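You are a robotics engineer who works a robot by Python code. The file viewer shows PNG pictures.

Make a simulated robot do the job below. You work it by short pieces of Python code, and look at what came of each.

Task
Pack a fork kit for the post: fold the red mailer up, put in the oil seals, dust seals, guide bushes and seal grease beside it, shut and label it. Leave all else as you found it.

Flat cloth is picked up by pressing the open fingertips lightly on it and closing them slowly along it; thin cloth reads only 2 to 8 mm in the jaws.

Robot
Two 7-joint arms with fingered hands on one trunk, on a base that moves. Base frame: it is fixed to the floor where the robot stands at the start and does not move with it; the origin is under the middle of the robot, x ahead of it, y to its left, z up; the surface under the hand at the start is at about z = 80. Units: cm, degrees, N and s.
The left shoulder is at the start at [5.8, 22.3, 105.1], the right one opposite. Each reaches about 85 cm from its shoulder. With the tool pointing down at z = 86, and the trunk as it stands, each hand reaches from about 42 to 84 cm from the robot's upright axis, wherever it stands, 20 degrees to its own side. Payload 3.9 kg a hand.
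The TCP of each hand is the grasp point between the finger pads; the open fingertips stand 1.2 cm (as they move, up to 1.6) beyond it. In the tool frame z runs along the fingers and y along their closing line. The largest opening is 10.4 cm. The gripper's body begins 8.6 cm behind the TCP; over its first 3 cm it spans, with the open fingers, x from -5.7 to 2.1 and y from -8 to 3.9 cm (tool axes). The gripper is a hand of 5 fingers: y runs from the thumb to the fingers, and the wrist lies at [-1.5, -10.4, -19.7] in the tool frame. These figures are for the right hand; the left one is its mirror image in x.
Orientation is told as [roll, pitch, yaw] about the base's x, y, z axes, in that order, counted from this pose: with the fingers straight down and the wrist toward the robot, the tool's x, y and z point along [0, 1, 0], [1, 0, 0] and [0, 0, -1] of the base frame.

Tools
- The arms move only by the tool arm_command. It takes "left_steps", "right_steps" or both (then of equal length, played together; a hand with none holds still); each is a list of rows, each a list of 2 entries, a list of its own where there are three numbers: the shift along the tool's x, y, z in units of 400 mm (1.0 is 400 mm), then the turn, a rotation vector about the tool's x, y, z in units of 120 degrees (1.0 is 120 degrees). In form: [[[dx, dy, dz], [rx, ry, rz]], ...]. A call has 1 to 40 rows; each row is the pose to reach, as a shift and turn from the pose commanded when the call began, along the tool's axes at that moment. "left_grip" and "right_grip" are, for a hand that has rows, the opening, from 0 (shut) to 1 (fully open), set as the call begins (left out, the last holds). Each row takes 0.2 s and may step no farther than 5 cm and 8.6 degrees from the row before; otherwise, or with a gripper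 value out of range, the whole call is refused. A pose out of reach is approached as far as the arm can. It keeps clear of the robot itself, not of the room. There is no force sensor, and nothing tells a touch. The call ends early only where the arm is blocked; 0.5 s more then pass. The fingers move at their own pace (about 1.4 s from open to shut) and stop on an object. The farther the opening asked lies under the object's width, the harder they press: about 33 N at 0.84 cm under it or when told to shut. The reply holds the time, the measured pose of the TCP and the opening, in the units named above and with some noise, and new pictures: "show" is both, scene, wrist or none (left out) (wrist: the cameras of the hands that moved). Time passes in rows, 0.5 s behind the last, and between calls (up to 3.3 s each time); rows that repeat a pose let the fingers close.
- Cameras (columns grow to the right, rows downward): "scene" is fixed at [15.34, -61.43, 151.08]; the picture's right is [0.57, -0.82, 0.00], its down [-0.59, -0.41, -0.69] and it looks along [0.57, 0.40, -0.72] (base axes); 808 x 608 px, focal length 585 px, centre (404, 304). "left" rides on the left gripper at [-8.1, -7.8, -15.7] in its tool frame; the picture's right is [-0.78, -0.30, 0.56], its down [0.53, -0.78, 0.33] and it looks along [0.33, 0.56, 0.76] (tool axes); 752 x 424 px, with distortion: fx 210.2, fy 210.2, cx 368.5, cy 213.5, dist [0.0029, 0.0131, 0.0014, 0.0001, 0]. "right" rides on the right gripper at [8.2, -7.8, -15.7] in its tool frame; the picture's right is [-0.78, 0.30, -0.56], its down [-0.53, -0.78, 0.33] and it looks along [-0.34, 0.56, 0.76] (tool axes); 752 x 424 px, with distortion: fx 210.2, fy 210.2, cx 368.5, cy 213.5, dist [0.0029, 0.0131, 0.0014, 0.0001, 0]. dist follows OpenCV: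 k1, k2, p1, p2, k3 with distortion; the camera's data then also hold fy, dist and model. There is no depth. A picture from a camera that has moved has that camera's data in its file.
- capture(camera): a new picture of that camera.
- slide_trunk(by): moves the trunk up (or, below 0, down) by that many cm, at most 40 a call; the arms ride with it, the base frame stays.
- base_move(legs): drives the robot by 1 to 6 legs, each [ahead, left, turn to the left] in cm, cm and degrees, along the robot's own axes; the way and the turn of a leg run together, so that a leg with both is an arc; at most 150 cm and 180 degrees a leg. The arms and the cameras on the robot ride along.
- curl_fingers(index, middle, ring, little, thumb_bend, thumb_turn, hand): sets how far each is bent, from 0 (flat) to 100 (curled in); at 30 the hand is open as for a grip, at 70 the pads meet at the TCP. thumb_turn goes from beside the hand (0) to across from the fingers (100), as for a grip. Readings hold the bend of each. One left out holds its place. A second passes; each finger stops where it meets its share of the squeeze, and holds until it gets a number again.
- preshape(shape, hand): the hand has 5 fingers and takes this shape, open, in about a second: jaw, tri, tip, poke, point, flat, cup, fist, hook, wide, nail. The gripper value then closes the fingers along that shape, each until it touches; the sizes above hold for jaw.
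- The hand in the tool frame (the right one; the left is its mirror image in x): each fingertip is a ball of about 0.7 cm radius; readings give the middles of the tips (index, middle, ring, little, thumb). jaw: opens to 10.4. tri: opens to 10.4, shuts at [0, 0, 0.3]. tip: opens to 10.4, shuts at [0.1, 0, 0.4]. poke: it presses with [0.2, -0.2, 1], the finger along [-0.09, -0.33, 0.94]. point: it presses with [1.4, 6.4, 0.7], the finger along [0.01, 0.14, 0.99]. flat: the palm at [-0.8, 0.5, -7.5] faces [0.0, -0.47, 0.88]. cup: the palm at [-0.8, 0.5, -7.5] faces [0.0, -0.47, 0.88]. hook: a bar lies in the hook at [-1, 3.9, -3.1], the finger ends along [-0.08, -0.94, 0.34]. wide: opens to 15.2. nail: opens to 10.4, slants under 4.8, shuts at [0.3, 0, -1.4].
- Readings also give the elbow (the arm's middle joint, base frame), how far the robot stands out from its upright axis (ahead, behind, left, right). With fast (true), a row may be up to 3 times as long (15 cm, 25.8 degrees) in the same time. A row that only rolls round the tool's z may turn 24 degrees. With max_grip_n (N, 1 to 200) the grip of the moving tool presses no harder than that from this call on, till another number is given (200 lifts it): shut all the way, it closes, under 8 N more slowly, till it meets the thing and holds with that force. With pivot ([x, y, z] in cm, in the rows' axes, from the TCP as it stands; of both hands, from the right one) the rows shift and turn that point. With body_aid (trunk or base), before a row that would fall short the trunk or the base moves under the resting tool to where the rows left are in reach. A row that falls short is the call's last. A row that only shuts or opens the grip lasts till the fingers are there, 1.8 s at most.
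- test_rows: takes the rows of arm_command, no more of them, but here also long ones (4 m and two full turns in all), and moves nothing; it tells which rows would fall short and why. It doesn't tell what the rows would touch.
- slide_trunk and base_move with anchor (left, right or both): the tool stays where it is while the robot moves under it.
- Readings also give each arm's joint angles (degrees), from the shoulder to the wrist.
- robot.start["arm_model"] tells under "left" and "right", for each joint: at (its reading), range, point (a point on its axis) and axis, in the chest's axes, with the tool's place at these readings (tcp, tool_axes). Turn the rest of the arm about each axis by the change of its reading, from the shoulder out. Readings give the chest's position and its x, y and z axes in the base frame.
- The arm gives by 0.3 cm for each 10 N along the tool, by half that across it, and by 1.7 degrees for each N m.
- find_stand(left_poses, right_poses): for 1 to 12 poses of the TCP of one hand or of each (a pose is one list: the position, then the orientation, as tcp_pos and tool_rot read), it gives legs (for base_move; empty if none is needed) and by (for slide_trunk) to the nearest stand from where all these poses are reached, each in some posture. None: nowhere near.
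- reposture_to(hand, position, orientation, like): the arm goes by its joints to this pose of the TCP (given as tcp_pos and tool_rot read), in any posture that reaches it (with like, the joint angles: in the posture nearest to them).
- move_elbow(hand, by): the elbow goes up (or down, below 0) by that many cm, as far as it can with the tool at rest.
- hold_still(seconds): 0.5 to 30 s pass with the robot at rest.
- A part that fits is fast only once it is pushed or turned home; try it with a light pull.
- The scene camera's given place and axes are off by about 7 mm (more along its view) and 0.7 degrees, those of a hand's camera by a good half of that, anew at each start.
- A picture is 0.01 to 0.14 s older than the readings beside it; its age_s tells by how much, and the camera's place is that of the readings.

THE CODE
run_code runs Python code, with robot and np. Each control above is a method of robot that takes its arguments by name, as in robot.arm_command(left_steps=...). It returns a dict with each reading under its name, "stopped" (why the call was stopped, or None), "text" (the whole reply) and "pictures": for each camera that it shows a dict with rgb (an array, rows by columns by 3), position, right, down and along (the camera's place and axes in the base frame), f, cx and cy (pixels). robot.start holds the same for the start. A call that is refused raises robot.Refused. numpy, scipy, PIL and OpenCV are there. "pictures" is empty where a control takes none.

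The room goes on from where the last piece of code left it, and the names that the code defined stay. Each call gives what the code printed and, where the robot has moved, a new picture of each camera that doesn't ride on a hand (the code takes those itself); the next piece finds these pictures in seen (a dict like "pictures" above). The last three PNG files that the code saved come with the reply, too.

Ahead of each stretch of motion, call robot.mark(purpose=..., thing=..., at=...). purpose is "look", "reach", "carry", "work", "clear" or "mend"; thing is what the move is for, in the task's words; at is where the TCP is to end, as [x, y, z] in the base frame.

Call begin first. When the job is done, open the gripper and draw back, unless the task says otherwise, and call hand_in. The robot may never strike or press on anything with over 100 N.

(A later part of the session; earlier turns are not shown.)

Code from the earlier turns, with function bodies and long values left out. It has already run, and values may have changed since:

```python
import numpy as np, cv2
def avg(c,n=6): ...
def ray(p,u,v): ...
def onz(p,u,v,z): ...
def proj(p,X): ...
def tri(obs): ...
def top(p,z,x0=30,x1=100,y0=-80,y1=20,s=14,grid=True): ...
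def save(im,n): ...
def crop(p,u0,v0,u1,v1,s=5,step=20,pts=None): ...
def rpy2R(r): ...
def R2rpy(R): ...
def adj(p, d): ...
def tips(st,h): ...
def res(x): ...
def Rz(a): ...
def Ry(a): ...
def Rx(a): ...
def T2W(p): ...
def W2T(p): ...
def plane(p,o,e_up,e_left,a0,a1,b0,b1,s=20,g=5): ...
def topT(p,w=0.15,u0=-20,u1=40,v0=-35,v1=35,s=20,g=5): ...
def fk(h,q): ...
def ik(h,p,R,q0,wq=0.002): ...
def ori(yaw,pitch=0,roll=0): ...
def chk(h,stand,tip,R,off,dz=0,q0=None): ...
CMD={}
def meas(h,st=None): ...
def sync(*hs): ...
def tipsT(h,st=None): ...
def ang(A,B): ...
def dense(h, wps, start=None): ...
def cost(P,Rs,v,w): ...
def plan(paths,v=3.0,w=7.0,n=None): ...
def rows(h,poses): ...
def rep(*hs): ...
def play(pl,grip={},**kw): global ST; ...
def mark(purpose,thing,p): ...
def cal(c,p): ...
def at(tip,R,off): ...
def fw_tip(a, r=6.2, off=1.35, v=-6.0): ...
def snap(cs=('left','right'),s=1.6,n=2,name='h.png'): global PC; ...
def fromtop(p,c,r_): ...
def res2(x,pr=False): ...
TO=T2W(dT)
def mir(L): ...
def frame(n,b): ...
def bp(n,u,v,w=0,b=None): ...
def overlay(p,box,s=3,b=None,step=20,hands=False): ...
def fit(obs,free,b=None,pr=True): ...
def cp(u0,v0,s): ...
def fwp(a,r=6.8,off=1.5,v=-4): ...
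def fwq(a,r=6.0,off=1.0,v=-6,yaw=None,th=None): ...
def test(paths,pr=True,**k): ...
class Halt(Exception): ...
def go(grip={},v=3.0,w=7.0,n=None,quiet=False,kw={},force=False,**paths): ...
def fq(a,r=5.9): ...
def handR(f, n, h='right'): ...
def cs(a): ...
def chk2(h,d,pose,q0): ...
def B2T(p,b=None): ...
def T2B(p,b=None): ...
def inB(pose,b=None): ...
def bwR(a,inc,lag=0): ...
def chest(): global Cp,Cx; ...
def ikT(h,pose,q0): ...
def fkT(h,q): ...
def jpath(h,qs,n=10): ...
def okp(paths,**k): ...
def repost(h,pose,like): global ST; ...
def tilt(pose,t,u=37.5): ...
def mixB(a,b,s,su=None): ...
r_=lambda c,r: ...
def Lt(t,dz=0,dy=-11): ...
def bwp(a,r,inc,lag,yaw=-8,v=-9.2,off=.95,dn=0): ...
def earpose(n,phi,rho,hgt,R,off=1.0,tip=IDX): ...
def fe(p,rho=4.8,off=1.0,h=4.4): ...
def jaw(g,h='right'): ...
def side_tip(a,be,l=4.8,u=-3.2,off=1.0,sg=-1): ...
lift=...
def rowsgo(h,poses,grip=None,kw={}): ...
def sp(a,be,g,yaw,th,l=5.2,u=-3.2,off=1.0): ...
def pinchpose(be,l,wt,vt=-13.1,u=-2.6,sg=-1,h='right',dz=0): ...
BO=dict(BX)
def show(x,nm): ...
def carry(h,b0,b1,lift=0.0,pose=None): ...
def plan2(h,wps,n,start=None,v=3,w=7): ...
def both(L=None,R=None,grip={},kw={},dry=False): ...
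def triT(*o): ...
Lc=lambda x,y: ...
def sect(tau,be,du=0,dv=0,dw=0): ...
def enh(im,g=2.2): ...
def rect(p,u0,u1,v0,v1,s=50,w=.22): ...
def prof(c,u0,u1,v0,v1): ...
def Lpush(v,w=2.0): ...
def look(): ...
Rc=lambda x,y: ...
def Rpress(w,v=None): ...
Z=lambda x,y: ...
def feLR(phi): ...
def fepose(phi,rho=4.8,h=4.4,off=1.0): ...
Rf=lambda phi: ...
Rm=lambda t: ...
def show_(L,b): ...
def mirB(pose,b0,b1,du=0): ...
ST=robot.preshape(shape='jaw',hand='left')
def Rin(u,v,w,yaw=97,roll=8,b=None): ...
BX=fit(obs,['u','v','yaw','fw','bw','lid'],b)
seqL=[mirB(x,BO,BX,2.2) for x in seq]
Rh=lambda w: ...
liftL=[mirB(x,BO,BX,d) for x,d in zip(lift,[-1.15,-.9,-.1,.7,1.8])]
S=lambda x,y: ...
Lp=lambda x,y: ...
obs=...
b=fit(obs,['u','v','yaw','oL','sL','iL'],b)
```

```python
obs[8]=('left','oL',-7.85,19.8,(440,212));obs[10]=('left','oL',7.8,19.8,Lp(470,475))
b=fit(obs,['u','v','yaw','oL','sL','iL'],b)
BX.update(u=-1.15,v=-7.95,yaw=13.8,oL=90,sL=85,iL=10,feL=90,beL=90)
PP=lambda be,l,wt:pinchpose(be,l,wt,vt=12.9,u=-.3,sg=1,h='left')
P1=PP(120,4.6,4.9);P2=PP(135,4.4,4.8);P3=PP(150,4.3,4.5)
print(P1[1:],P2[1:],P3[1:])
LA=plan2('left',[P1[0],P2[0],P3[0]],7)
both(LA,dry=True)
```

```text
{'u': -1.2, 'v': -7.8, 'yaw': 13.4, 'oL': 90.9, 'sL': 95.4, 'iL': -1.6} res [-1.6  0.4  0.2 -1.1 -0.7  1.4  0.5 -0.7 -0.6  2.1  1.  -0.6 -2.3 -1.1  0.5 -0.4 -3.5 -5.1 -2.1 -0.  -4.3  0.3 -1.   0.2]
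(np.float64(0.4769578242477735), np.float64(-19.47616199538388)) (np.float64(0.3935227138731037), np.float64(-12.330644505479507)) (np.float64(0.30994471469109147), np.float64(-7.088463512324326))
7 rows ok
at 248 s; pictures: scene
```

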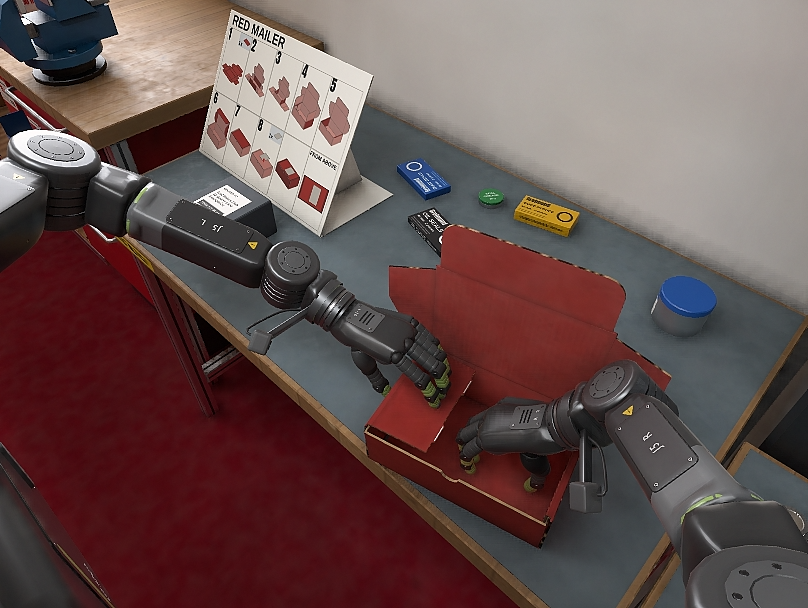

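```python
P1=PP(115,4.7,4.9);P2=PP(133,4.4,4.8)
print(P1[1:],P2[1:],ang(CMD['left'][1],P1[0][1]),ang(P1[0][1],P2[0][1]),ang(P2[0][1],P3[0][1]))
LA=[at(B2T([-.3,12.9,wt]),Rz(BX['yaw'])@ori(-90,th),jaw(g,'left')[2]) for wt,th,g in [(4.8,-22.8,.53),(4.7,-14.8,.41),(4.5,-7,.31)]]
mark('work','left inner wall',LA[-1][0])
both(LA+[LA[-1]],grip={'left':.31},kw=dict(max_grip_n=12))
snap()
b=dict(BX);b.update(oL=90,sL=85,iL=65)
save(np.hstack([overlay(PC['scene'],(330,320,480,480),5,b),enh(overlay(PC['right'],(370,70,520,230),5,b),1.4)]),'o.png')
print(np.array([T2B(p) for p in tipsT('left')]).round(1))
```

```text
(np.float64(0.5064814085615835), np.float64(-22.015848151235225)) (np.float64(0.403920242236564), np.float64(-13.610403717771685)) 8.98708442246425 8.405444433463542 6.5219402054473585
left tcp [-3.79  2.34  4.91] rpy [ -0.1  -6.9 -76.4] err [ 0.16  0.12 -0.13] 0.3 open 4.17 q [ 107   23 -137   98  -19   10  112] elbow [-17.  35.  43.]
[[-0.7  7.5  4.8]
 [ 0.9  7.6  4.9]
 [ 2.6  7.8  5.2]
 [ 4.2  8.1  6.4]
 [-0.  13.1  4.3]]
at 250 s; pictures: scene, h.png, o.png
```

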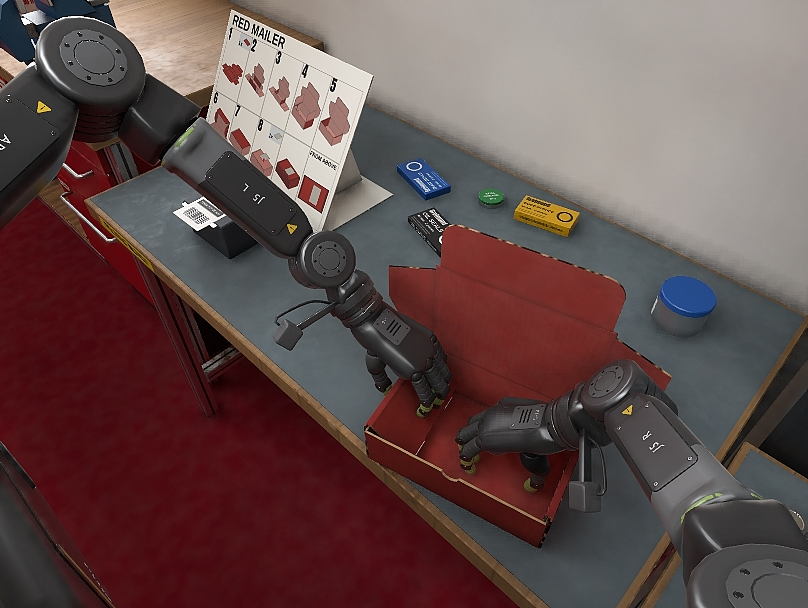

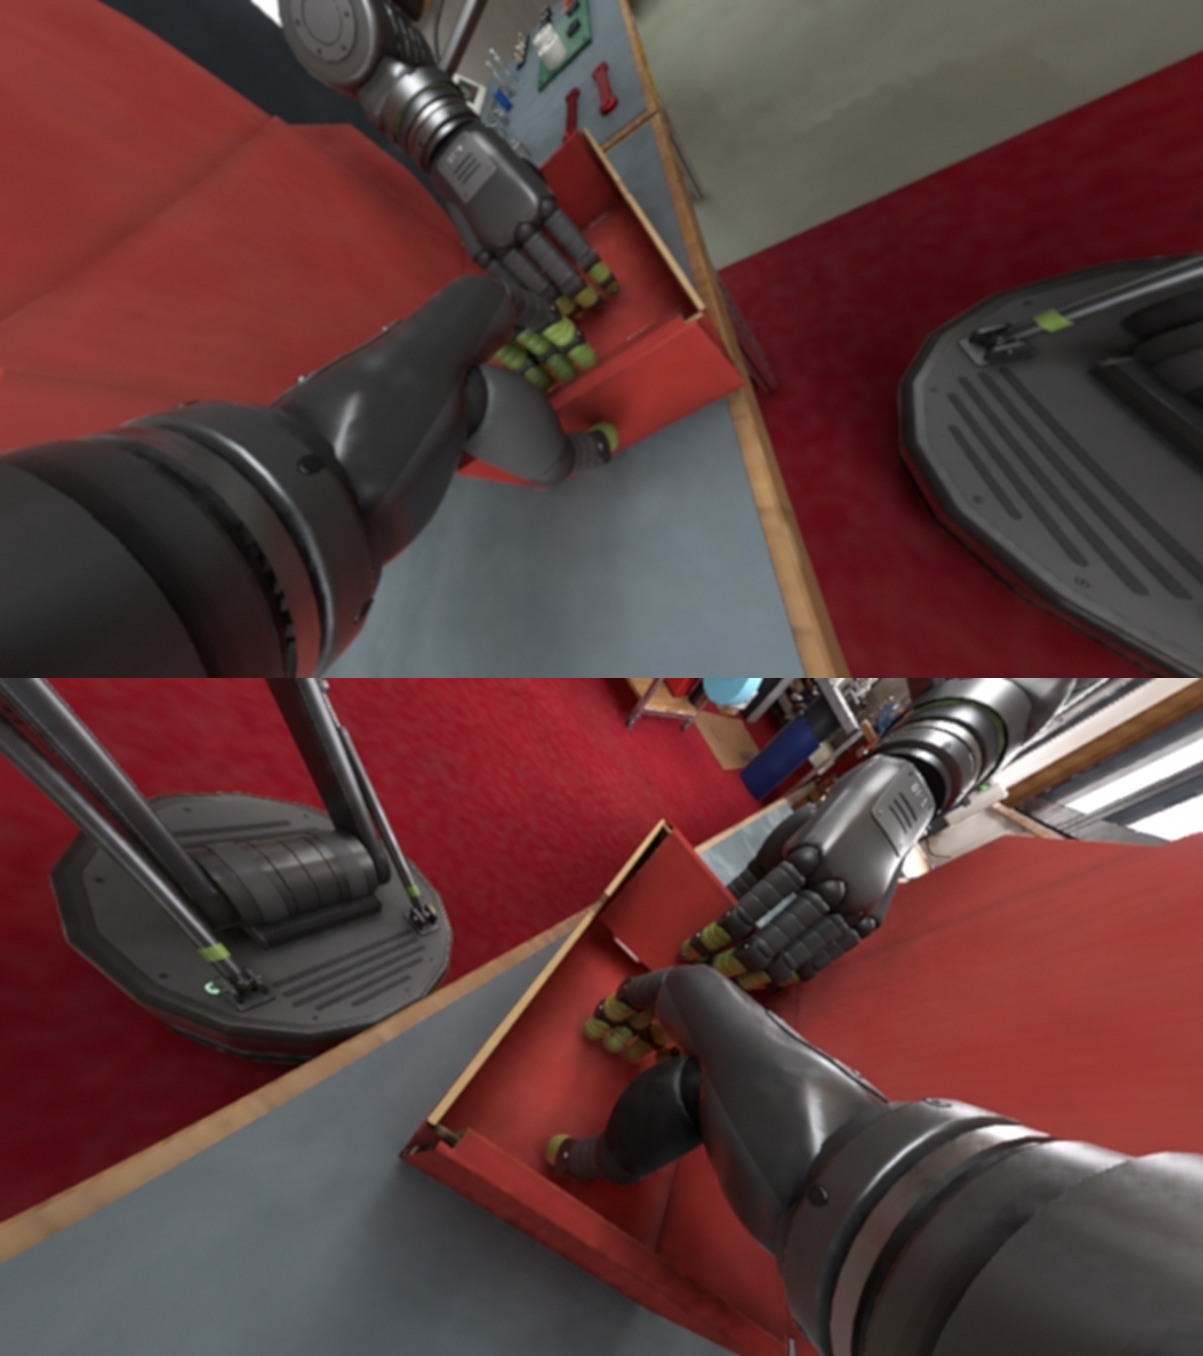

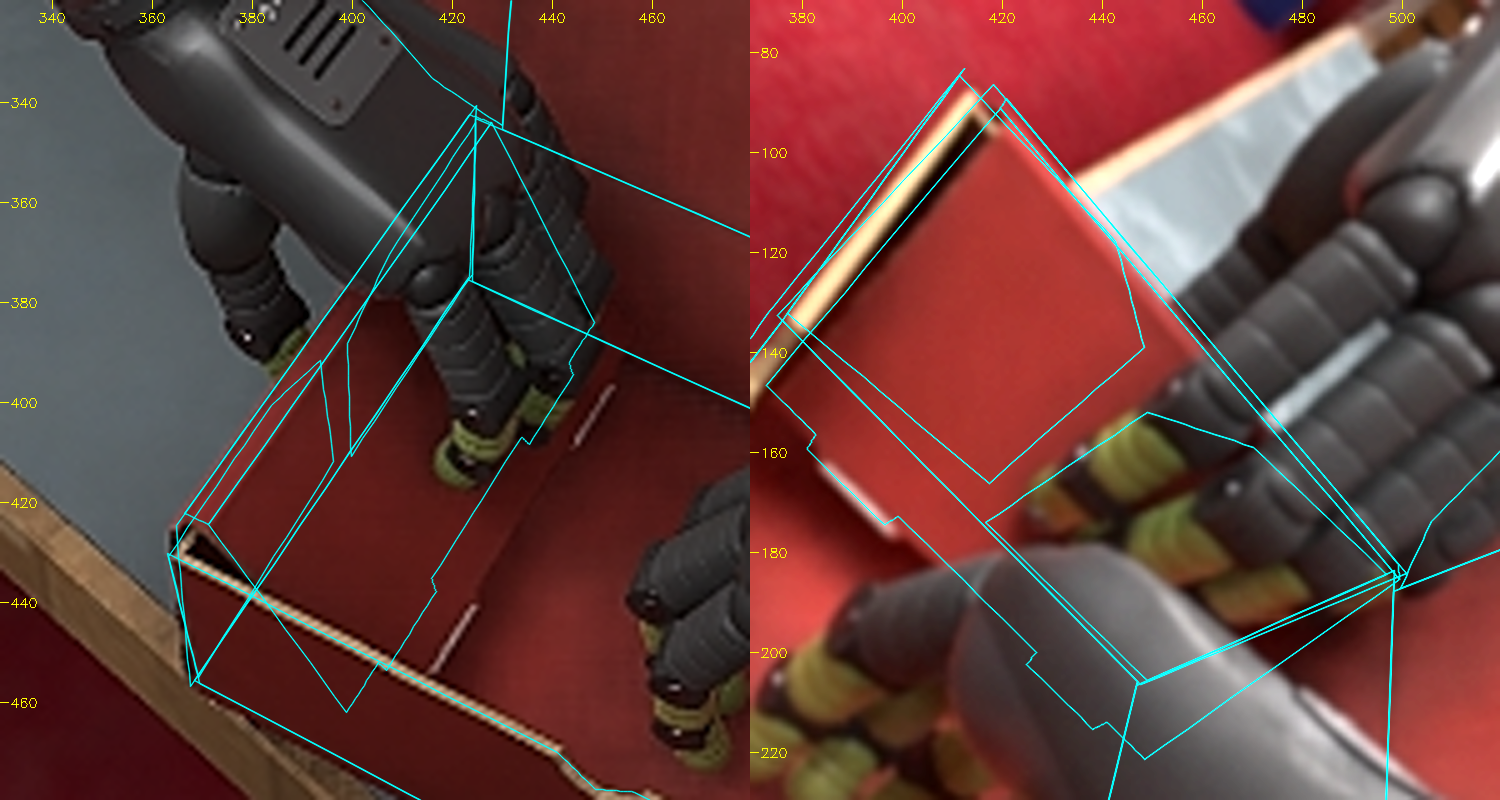

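```python
snap((),n=10)
obs=[('scene','iL',-5.4,28.3,S(432,674)),('scene','iL',-2.7,28.3,S(475,604)),('scene','iL',2.7,28.3,S(575,447)),('scene','iL',5.4,28.3,S(614,385)),('right','iL',-5.4,28.3,(370+70/5-.5,70+465/5-.5)),('right','iL',-2.7,28.3,(370+142/5-.5,70+535/5-.5))]
b=fit(obs,['sL','iL'],b)
save(np.hstack([enh(crop(PC['left'],400,170,470,250,10,10),1.3),enh(crop(PC['scene'],350,400,400,450,16,10),1.8)]),'o.png')
save(enh(crop(PC['right'],395,75,455,135,14,10),1.3),'o2.png')
print(ST['left_opening'],ST['text'])
```

```text
{'sL': 105.1, 'iL': 32.4} res [-0.4  0.3  0.9 -1.6 -0.6 -0.   0.3 -1.7 -2.1 -0.9 -0.2  1.1]
4.17 clock: 249.1
left_tcp_pos: [52.33, -35.65, 84.89]
left_tool_rot: [-0.1, -6.9, -85.5]
left_opening: 4.17
left_shape: jaw
left_bend: [52.0, 52.0, 54.0, 56.0, 56.0, 100.0]
left_fingertips: [[-0.55, 3.06, 0.46], [1.07, 3.01, 0.38], [2.72, 2.81, 0.02], [4.32, 2.69, -1.2], [0.09, -2.51, 0.29]]
left_joint angles: [107.3, 23.4, -137.3, 97.9, -18.9, 9.8, 111.5]
left_elbow: [44.11, -1.55, 122.88]
right_tcp_pos: [51.77, -50.65, 81.45]
right_tool_rot: [-0.3, -0.1, 101.8]
right_opening: 6.2
right_shape: jaw
right_bend: [47.0, 46.0, 46.0, 46.0, 46.0, 100.0]
right_fingertips: [[0.65, 3.83, 0.4], [-1.15, 3.94, 0.4], [-2.7, 3.97, -0.07], [-4.31, 4.09, -1.12], [0.04, -3.88, 0.3]]
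right_joint angles: [92.7, 32.6, -120.7, 76.0, -37.9, 54.3, 86.0]
right_elbow: [31.88, -72.89, 115.91]
left joints allow a turn about the tool's z of: [360.0, -190.0]
trunk travel left (down, up): [-28.1, 11.1]
robot x, y, heading: [7.13, -30.47, -8.9]
stands out: [57.1, 37.8, 41.7, 46.5]
chest position: [5.62, -30.12, 117.1]
chest axes: [[0.9875, -0.151, -0.0453], [0.1511, 0.9885, 0.0002], [0.0448, -0.0071, 0.999]]
at 250 s; pictures: o.png, o2.png
```

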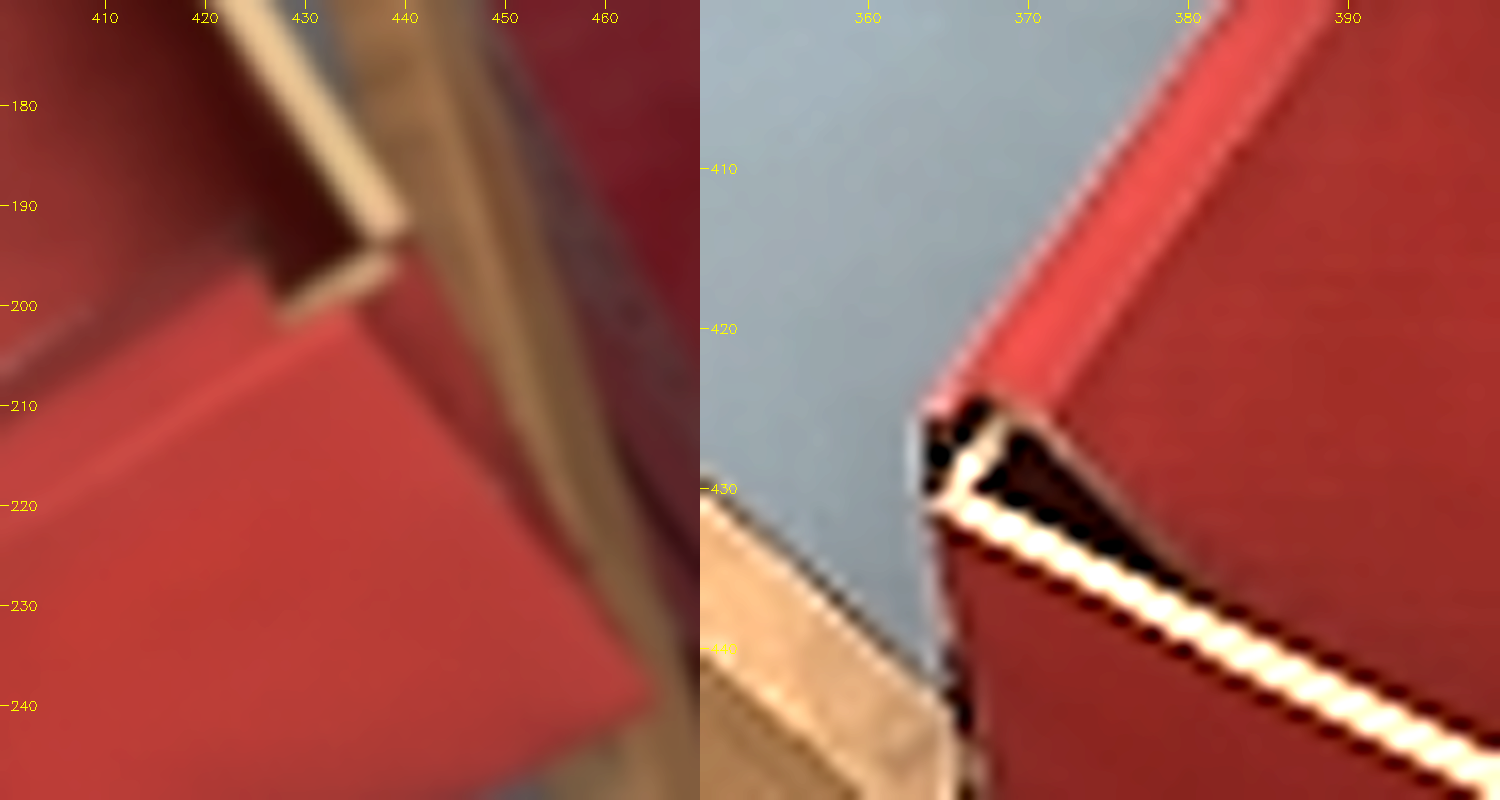

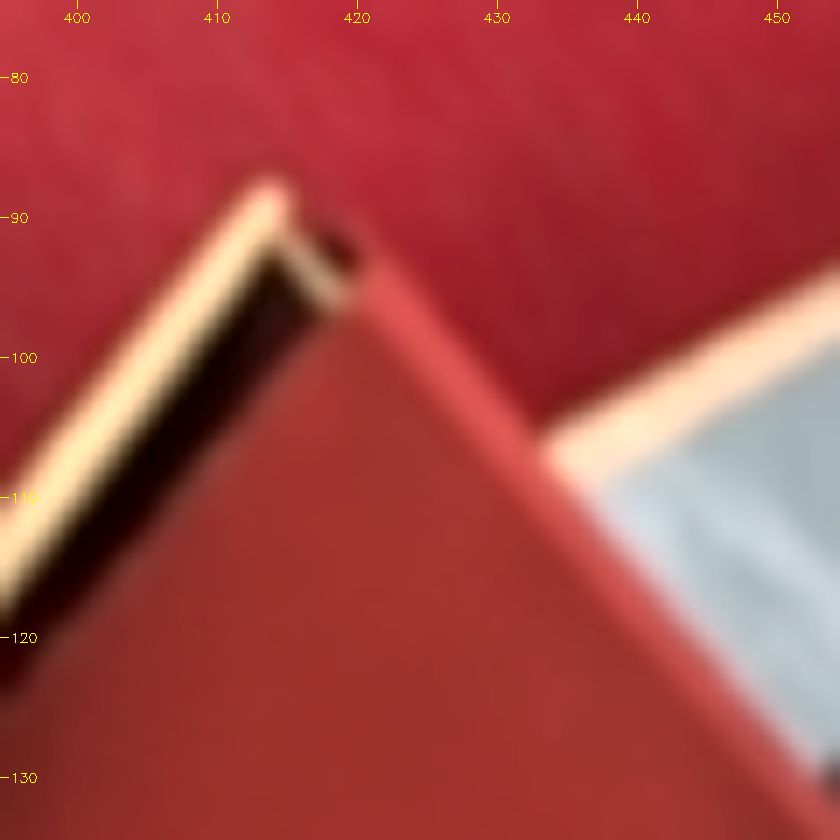

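```python
LA=[at(B2T([-.3,12.85,wt]),Rz(BX['yaw'])@ori(-90,th),jaw(g,'left')[2]) for wt,th,g in [(4.1,-4,.27),(3.6,-1,.17),(3.3,1,.11)]]
mark('work','left inner wall',LA[-1][0])
both(LA+[LA[-1]]*2,grip={'left':0.0},kw=dict(max_grip_n=20))
snap(n=6)
b=dict(BX);b.update(oL=90,sL=90,iL=90)
save(np.hstack([enh(crop(PC['scene'],350,350,450,470,7,10),1.8),enh(crop(PC['right'],370,75,470,195,7,10),1.4)]),'o.png')
print(np.array([T2B(p) for p in tipsT('left')]).round(2))
```

```text
left tcp [-4.02  3.12  3.87] rpy [  0.1   0.9 -76.2] err [ 0.16 -0.01  0.34] 0.1 open 2.54 q [ 112   16 -144   96  -17   11  116] elbow [-16.  31.  45.]
[[-0.77  9.54  3.58]
 [ 0.94  9.54  3.48]
 [ 2.5   9.27  3.78]
 [ 4.02  9.73  5.07]
 [-0.3  12.85  3.81]]
at 251 s; pictures: scene, h.png, o.png
```

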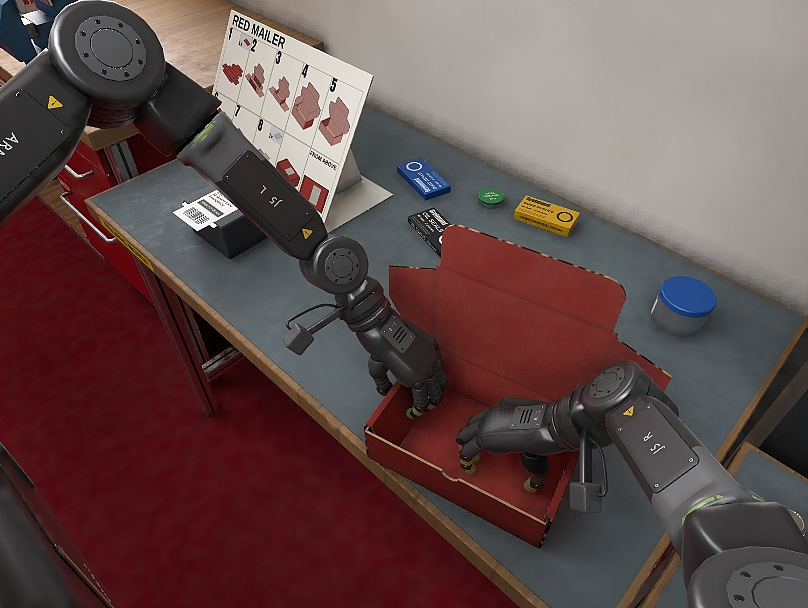

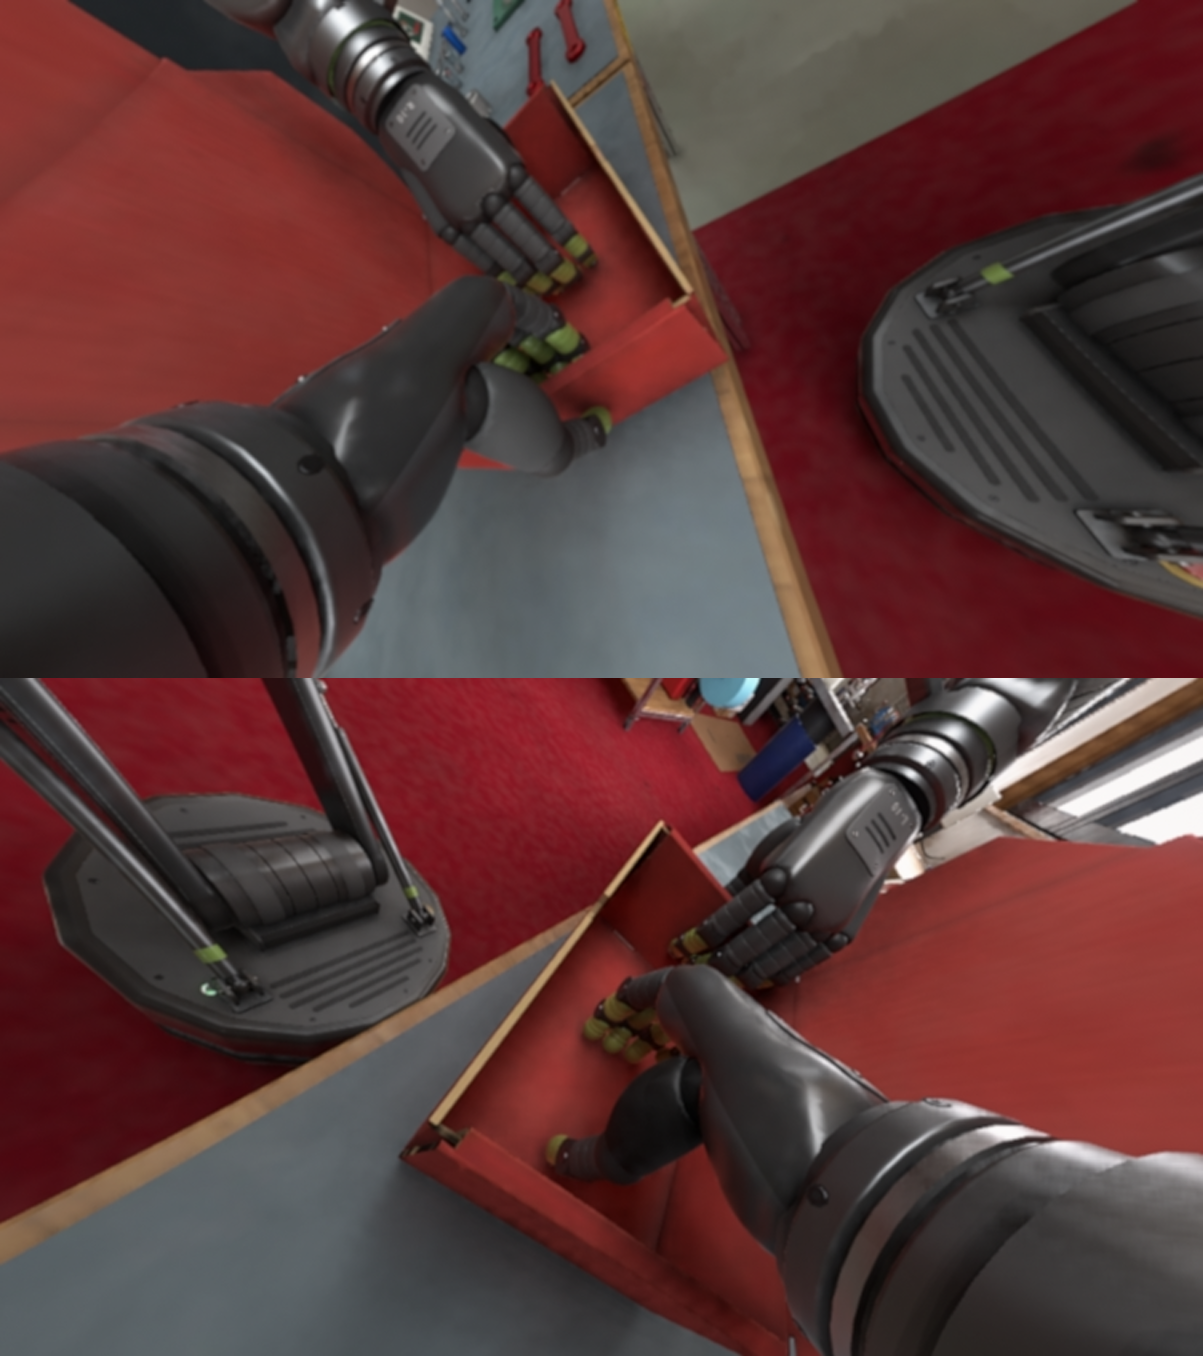

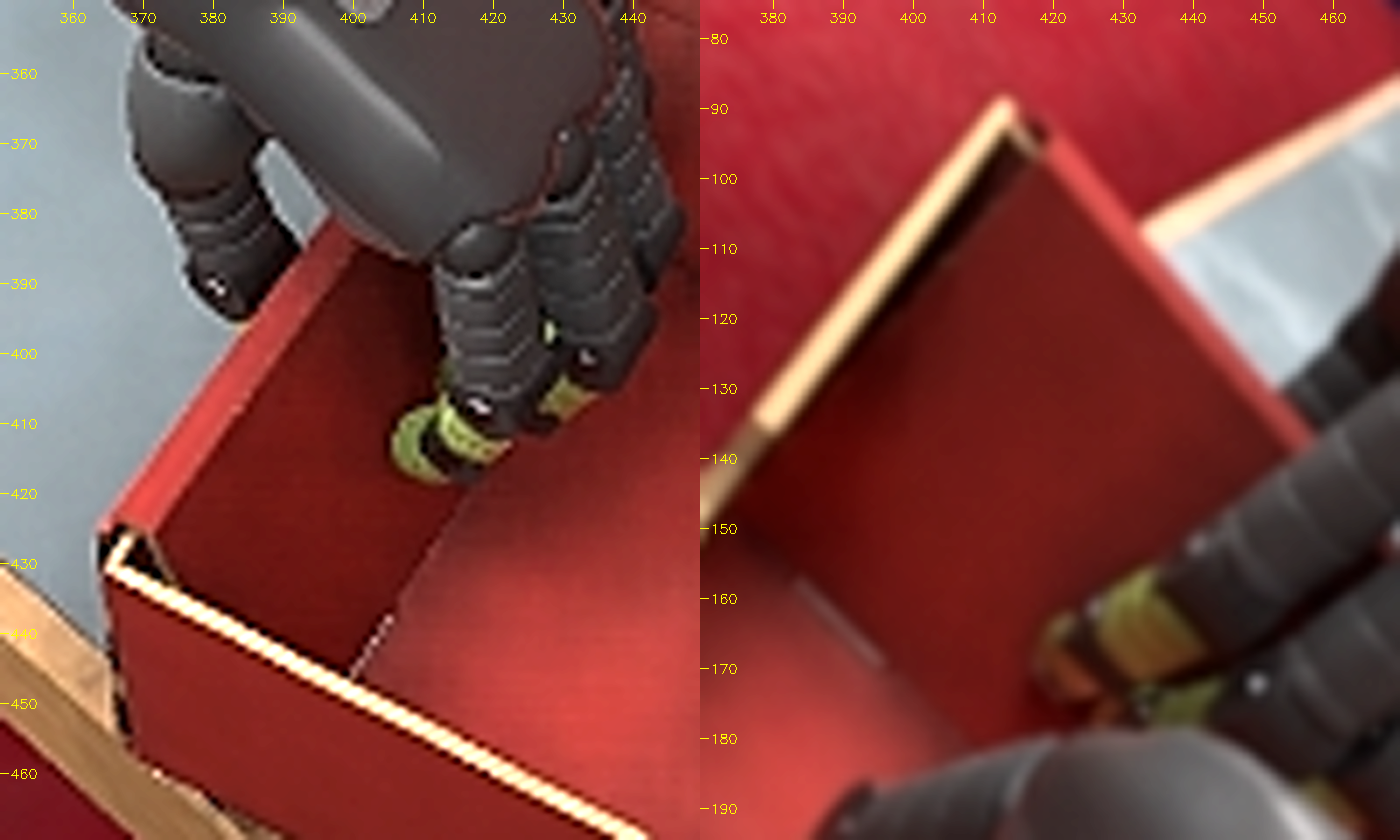

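```python
obs=[('scene','iL',-2.7,28.3,(350+392/7-.5,350+615/7-.5)),('right','iL',-5.4,28.3,(370+98/7-.5,75+580/7-.5)),('right','iL',-2.7,28.3,(370+184/7-.5,75+665/7-.5))]
print([T2B(W2T(onz(PC[c],*uv,TO[2]+.3))).round(2) for c,_,_,_,uv in obs])
p,R=CMD['left']
LA=[(p+[0,0,.35],R)]*4
both(LA,grip={'left':0.0},kw=dict(max_grip_n=200))
snap((),n=8)
save(np.hstack([enh(crop(PC['scene'],350,350,450,470,7,10),1.8),enh(crop(PC['right'],370,75,470,195,7,10),1.4)]),'o.png')
print(np.array([T2B(p) for p in tipsT('left')]).round(2))
```

```text
[array([-2.82,  8.99,  0.3 ]), array([-4.75,  9.63,  0.3 ]), array([-2.39,  9.64,  0.3 ])]
left tcp [-4.16  3.47  3.89] rpy [  0.    1.  -76.3] err [0.02 0.34 0.01] 0.1 open 1.66 q [ 112   16 -144   97  -17   11  116] elbow [-16.  31.  45.]
[[-0.85 10.31  3.62]
 [ 0.95 10.34  3.41]
 [ 2.49 10.12  4.04]
 [ 4.16 10.43  5.08]
 [-0.29 12.99  3.78]]
at 253 s; pictures: scene, o.png
```

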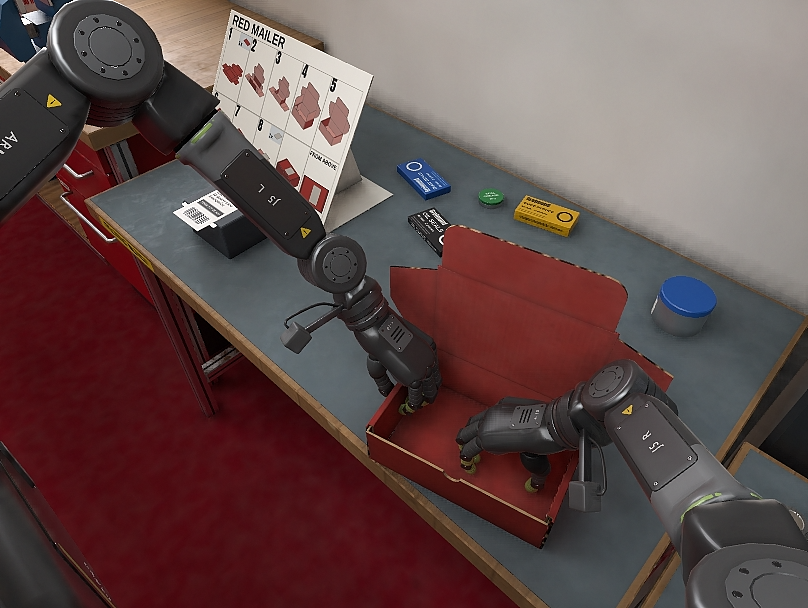

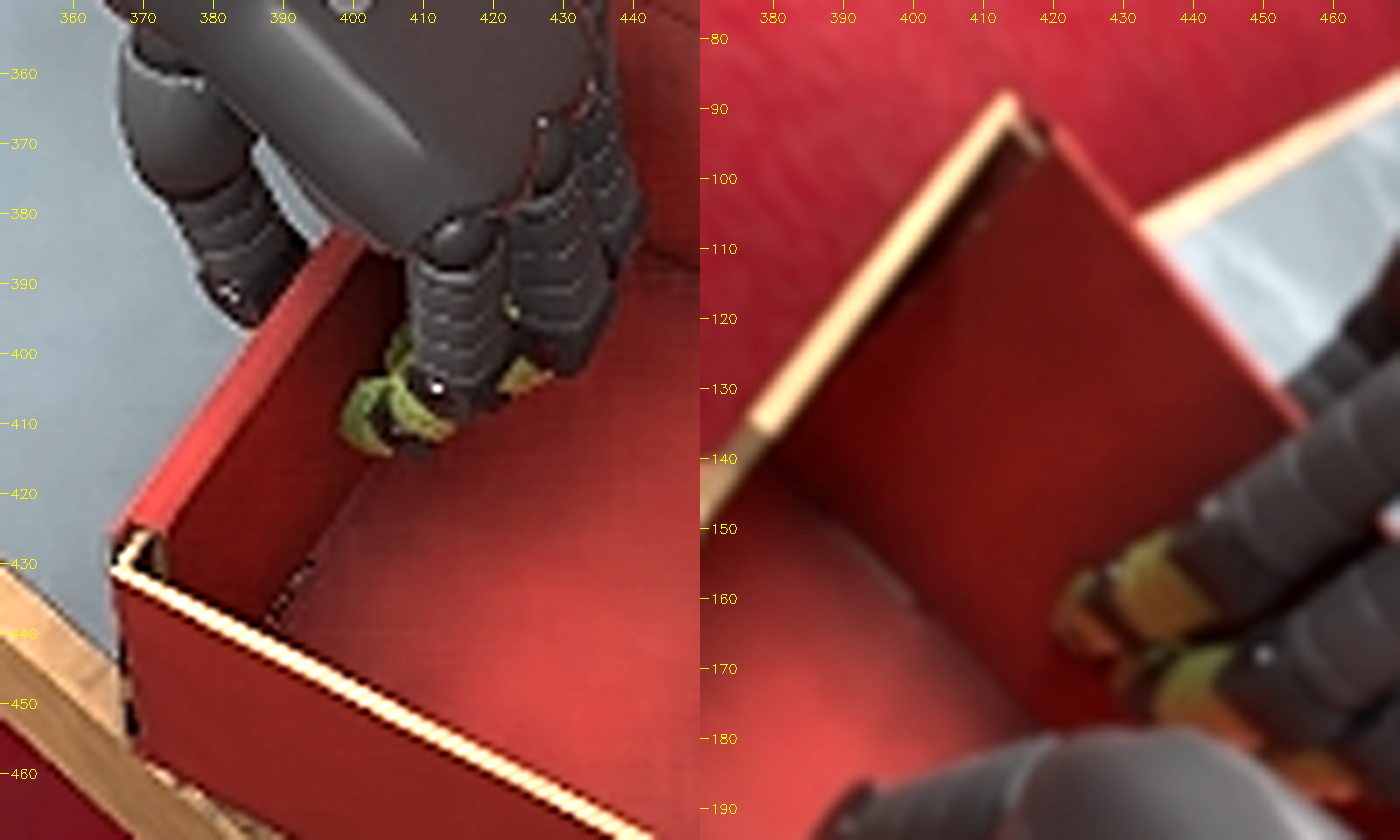

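```python
p,R=CMD['left'];dv=Rz(BX['yaw'])@np.array([0,.45,0])
LA=[(p+dv,R)]*2+[(p+dv+[0,0,-.35],R),(p+dv+[0,0,-.7],R),(p+dv+[0,0,-.7],R)]
both(LA)
snap((),n=10)
save(np.hstack([enh(crop(PC['scene'],350,350,450,470,7,10),1.8),enh(crop(PC['right'],370,75,470,195,7,10),1.4)]),'o.png')
save(np.hstack([enh(crop(PC['scene'],380,415,410,445,24,10),2.5),enh(crop(PC['right'],380,140,410,170,24,10),2.2)]),'o2.png')
print(np.array([T2B(p) for p in tipsT('left')]).round(2))
```

```text
left tcp [-3.95  3.51  3.78] rpy [  0.3   0.8 -76.4] err [ 0.34 -0.05  0.6 ] 0.4 open 0.9 q [ 112   16 -144   97  -17   11  115] elbow [-17.  31.  45.]
[[-1.07 10.81  3.42]
 [ 1.12 10.72  3.46]
 [ 2.68 10.73  3.95]
 [ 4.24 10.66  5.07]
 [-0.22 12.62  3.67]]
at 254 s; pictures: scene, o.png, o2.png
```

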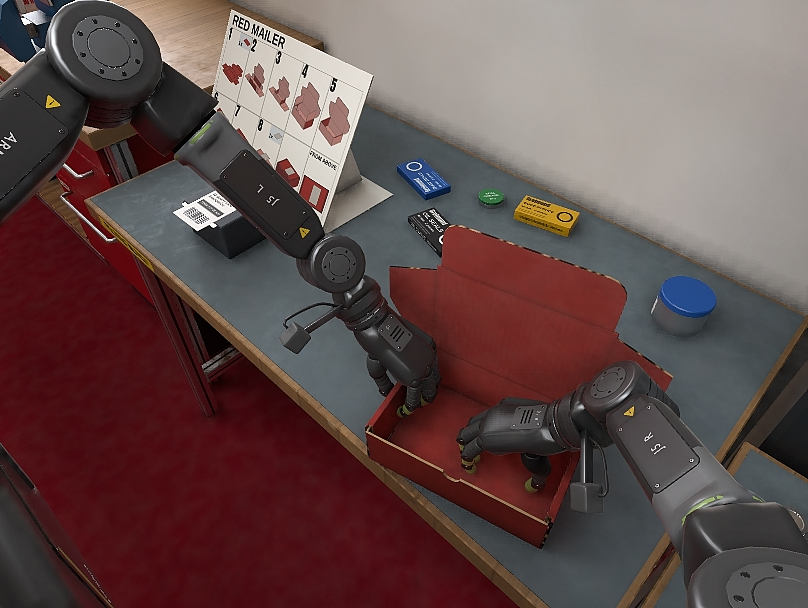

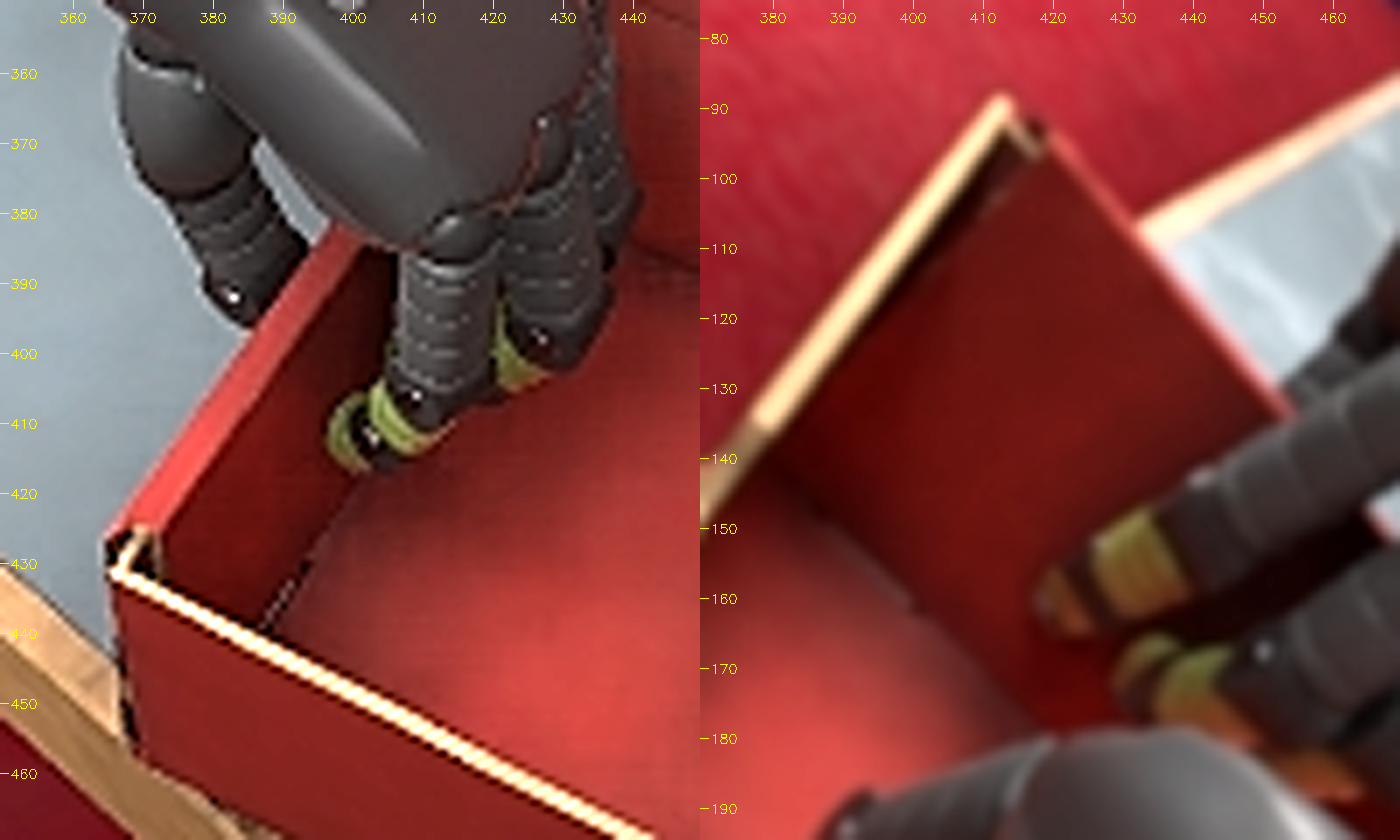

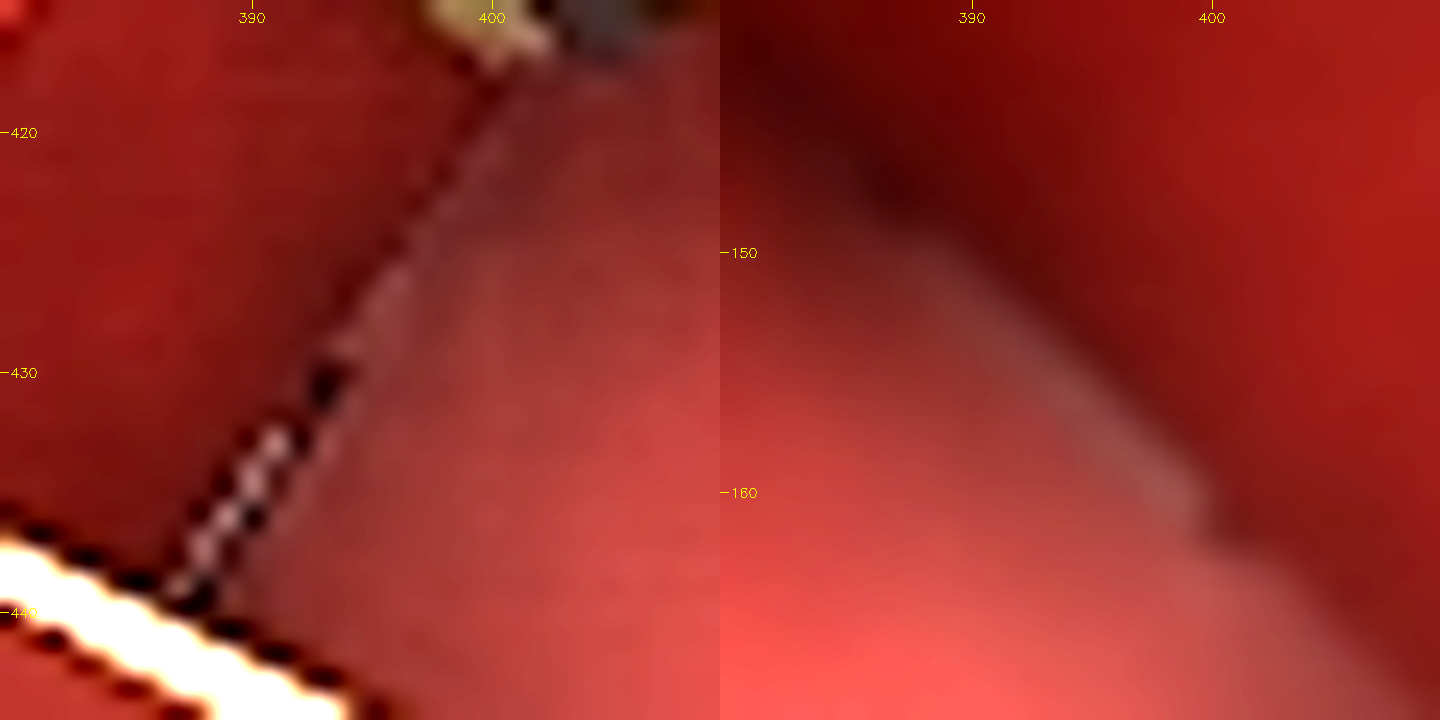

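```python
p,R=CMD['left']
LA=[(p+[0,0,.3],R),(p+[0,0,.55],R),(p+[0,0,.6],R)]
mark('clear','left inner wall',LA[-1][0])
both(LA,grip={'left':.35})
snap((),n=10)
save(np.hstack([enh(crop(PC['scene'],350,350,450,470,7,10),1.8),enh(crop(PC['right'],370,75,470,195,7,10),1.4)]),'o.png')
save(np.hstack([enh(crop(PC['scene'],380,415,410,445,24,10),2.5),enh(crop(PC['right'],380,140,410,170,24,10),2.2)]),'o2.png')
print(np.array([T2B(p) for p in tipsT('left')]).round(2))
```

```text
left tcp [-4.24  3.74  3.8 ] rpy [ -0.    1.1 -76.4] err [0.05 0.18 0.02] 0.2 open 3.72 q [ 112   17 -144   97  -19   11  117] elbow [-17.  31.  45.]
[[-0.84  9.65  3.33]
 [ 0.84  9.56  3.24]
 [ 2.59  9.43  3.78]
 [ 3.89  9.43  4.99]
 [-0.23 14.71  3.61]]
at 256 s; pictures: scene, o.png, o2.png
```

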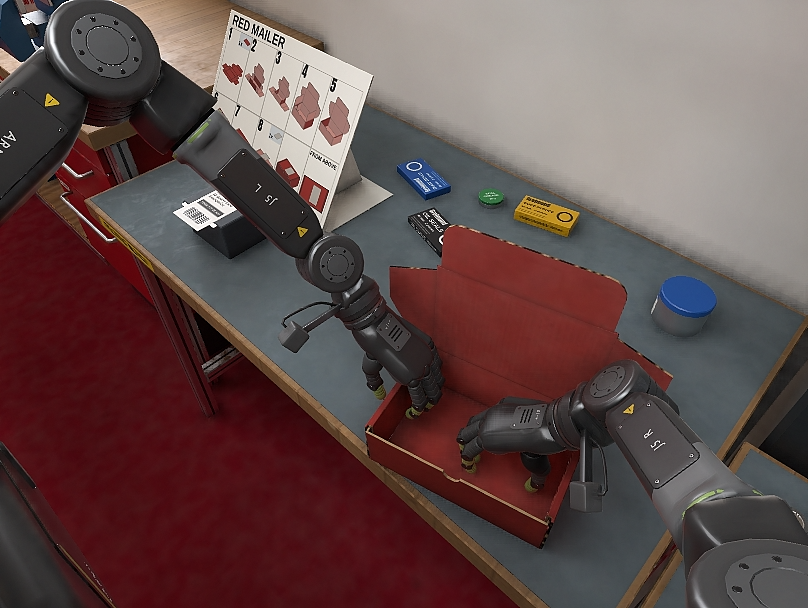

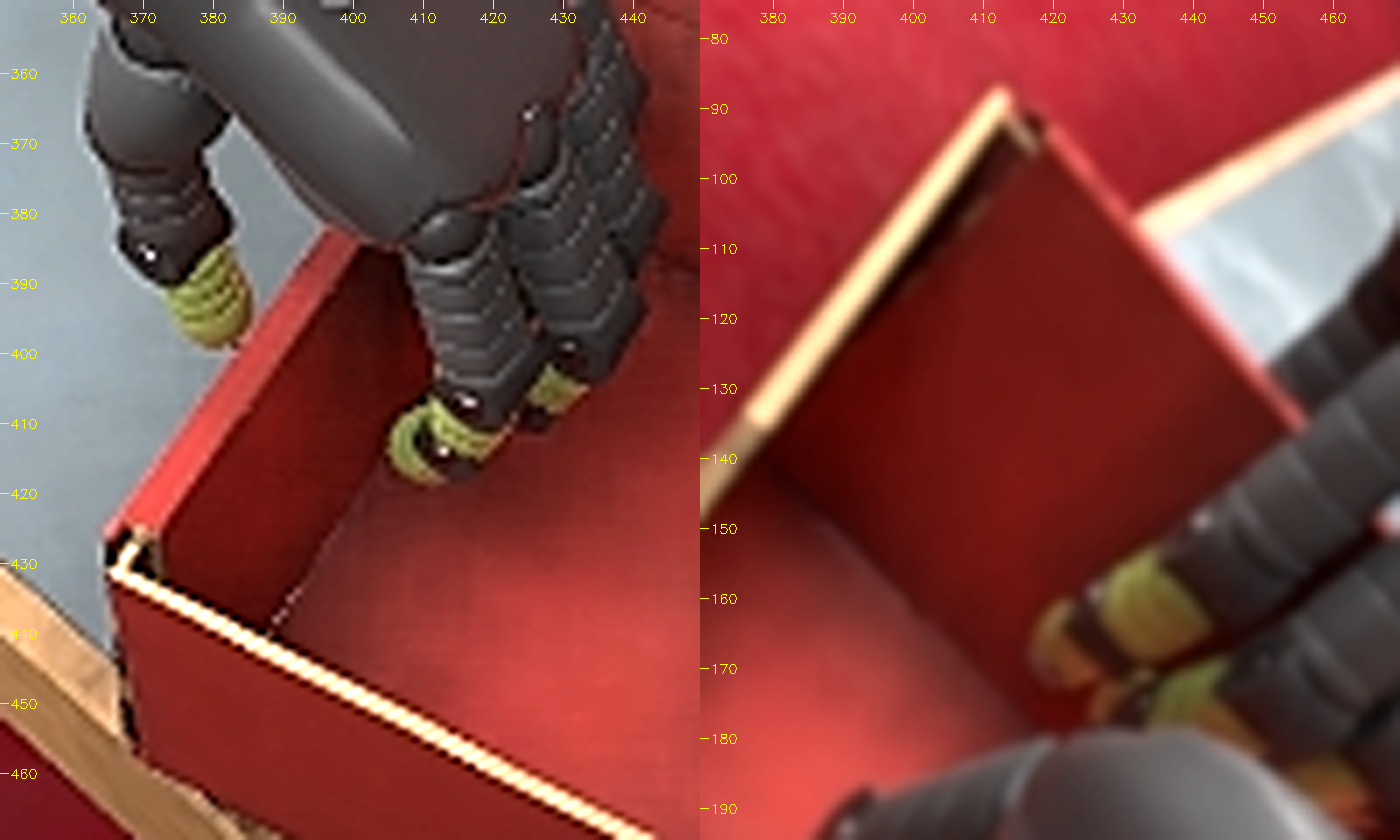

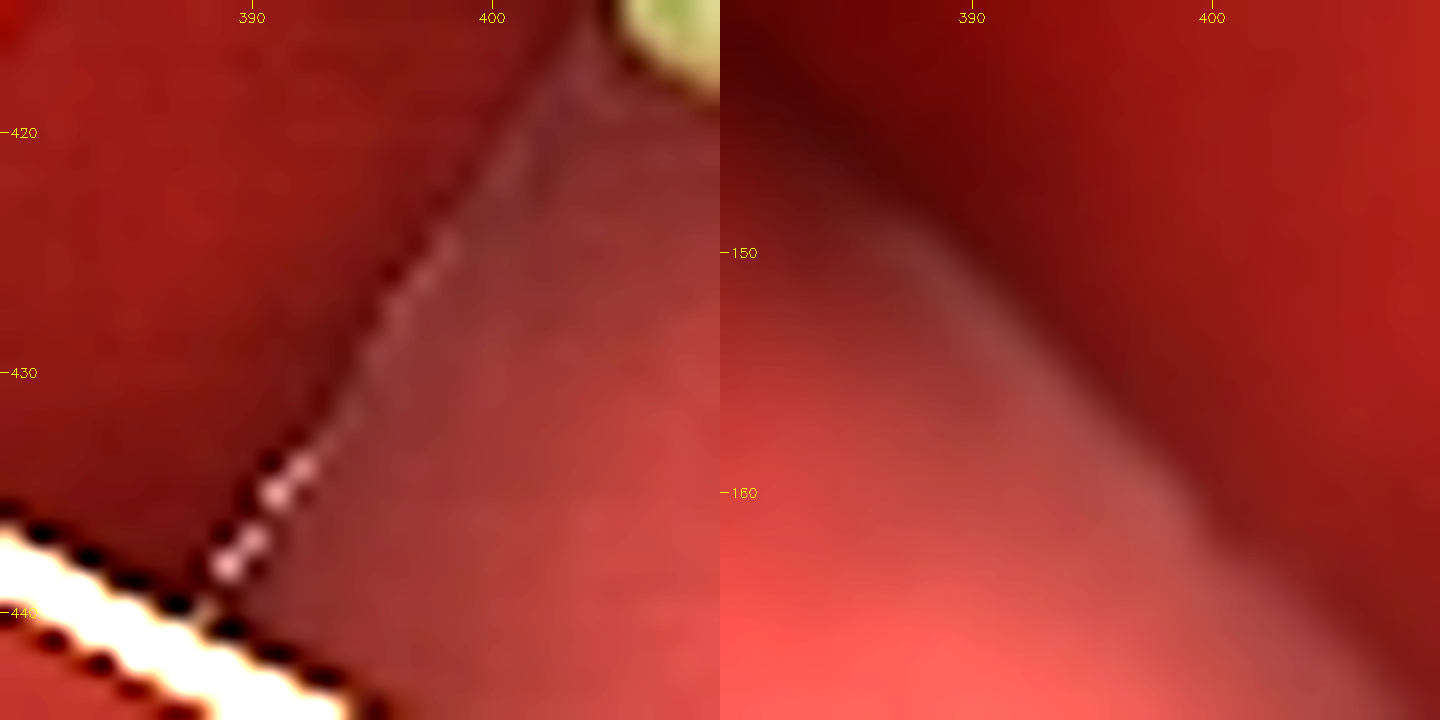

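```python
BX.update(oL=90,sL=92,iL=86)
snap(('left',),n=12)
save(enh(crop(PC['scene'],385,150,515,270,10,10),1.3),'o.png')
save(enh(crop(PC['scene'],470,175,590,250,11,10),1.3),'o2.png')
```

```text
at 256 s; pictures: h.png, o.png, o2.png
```

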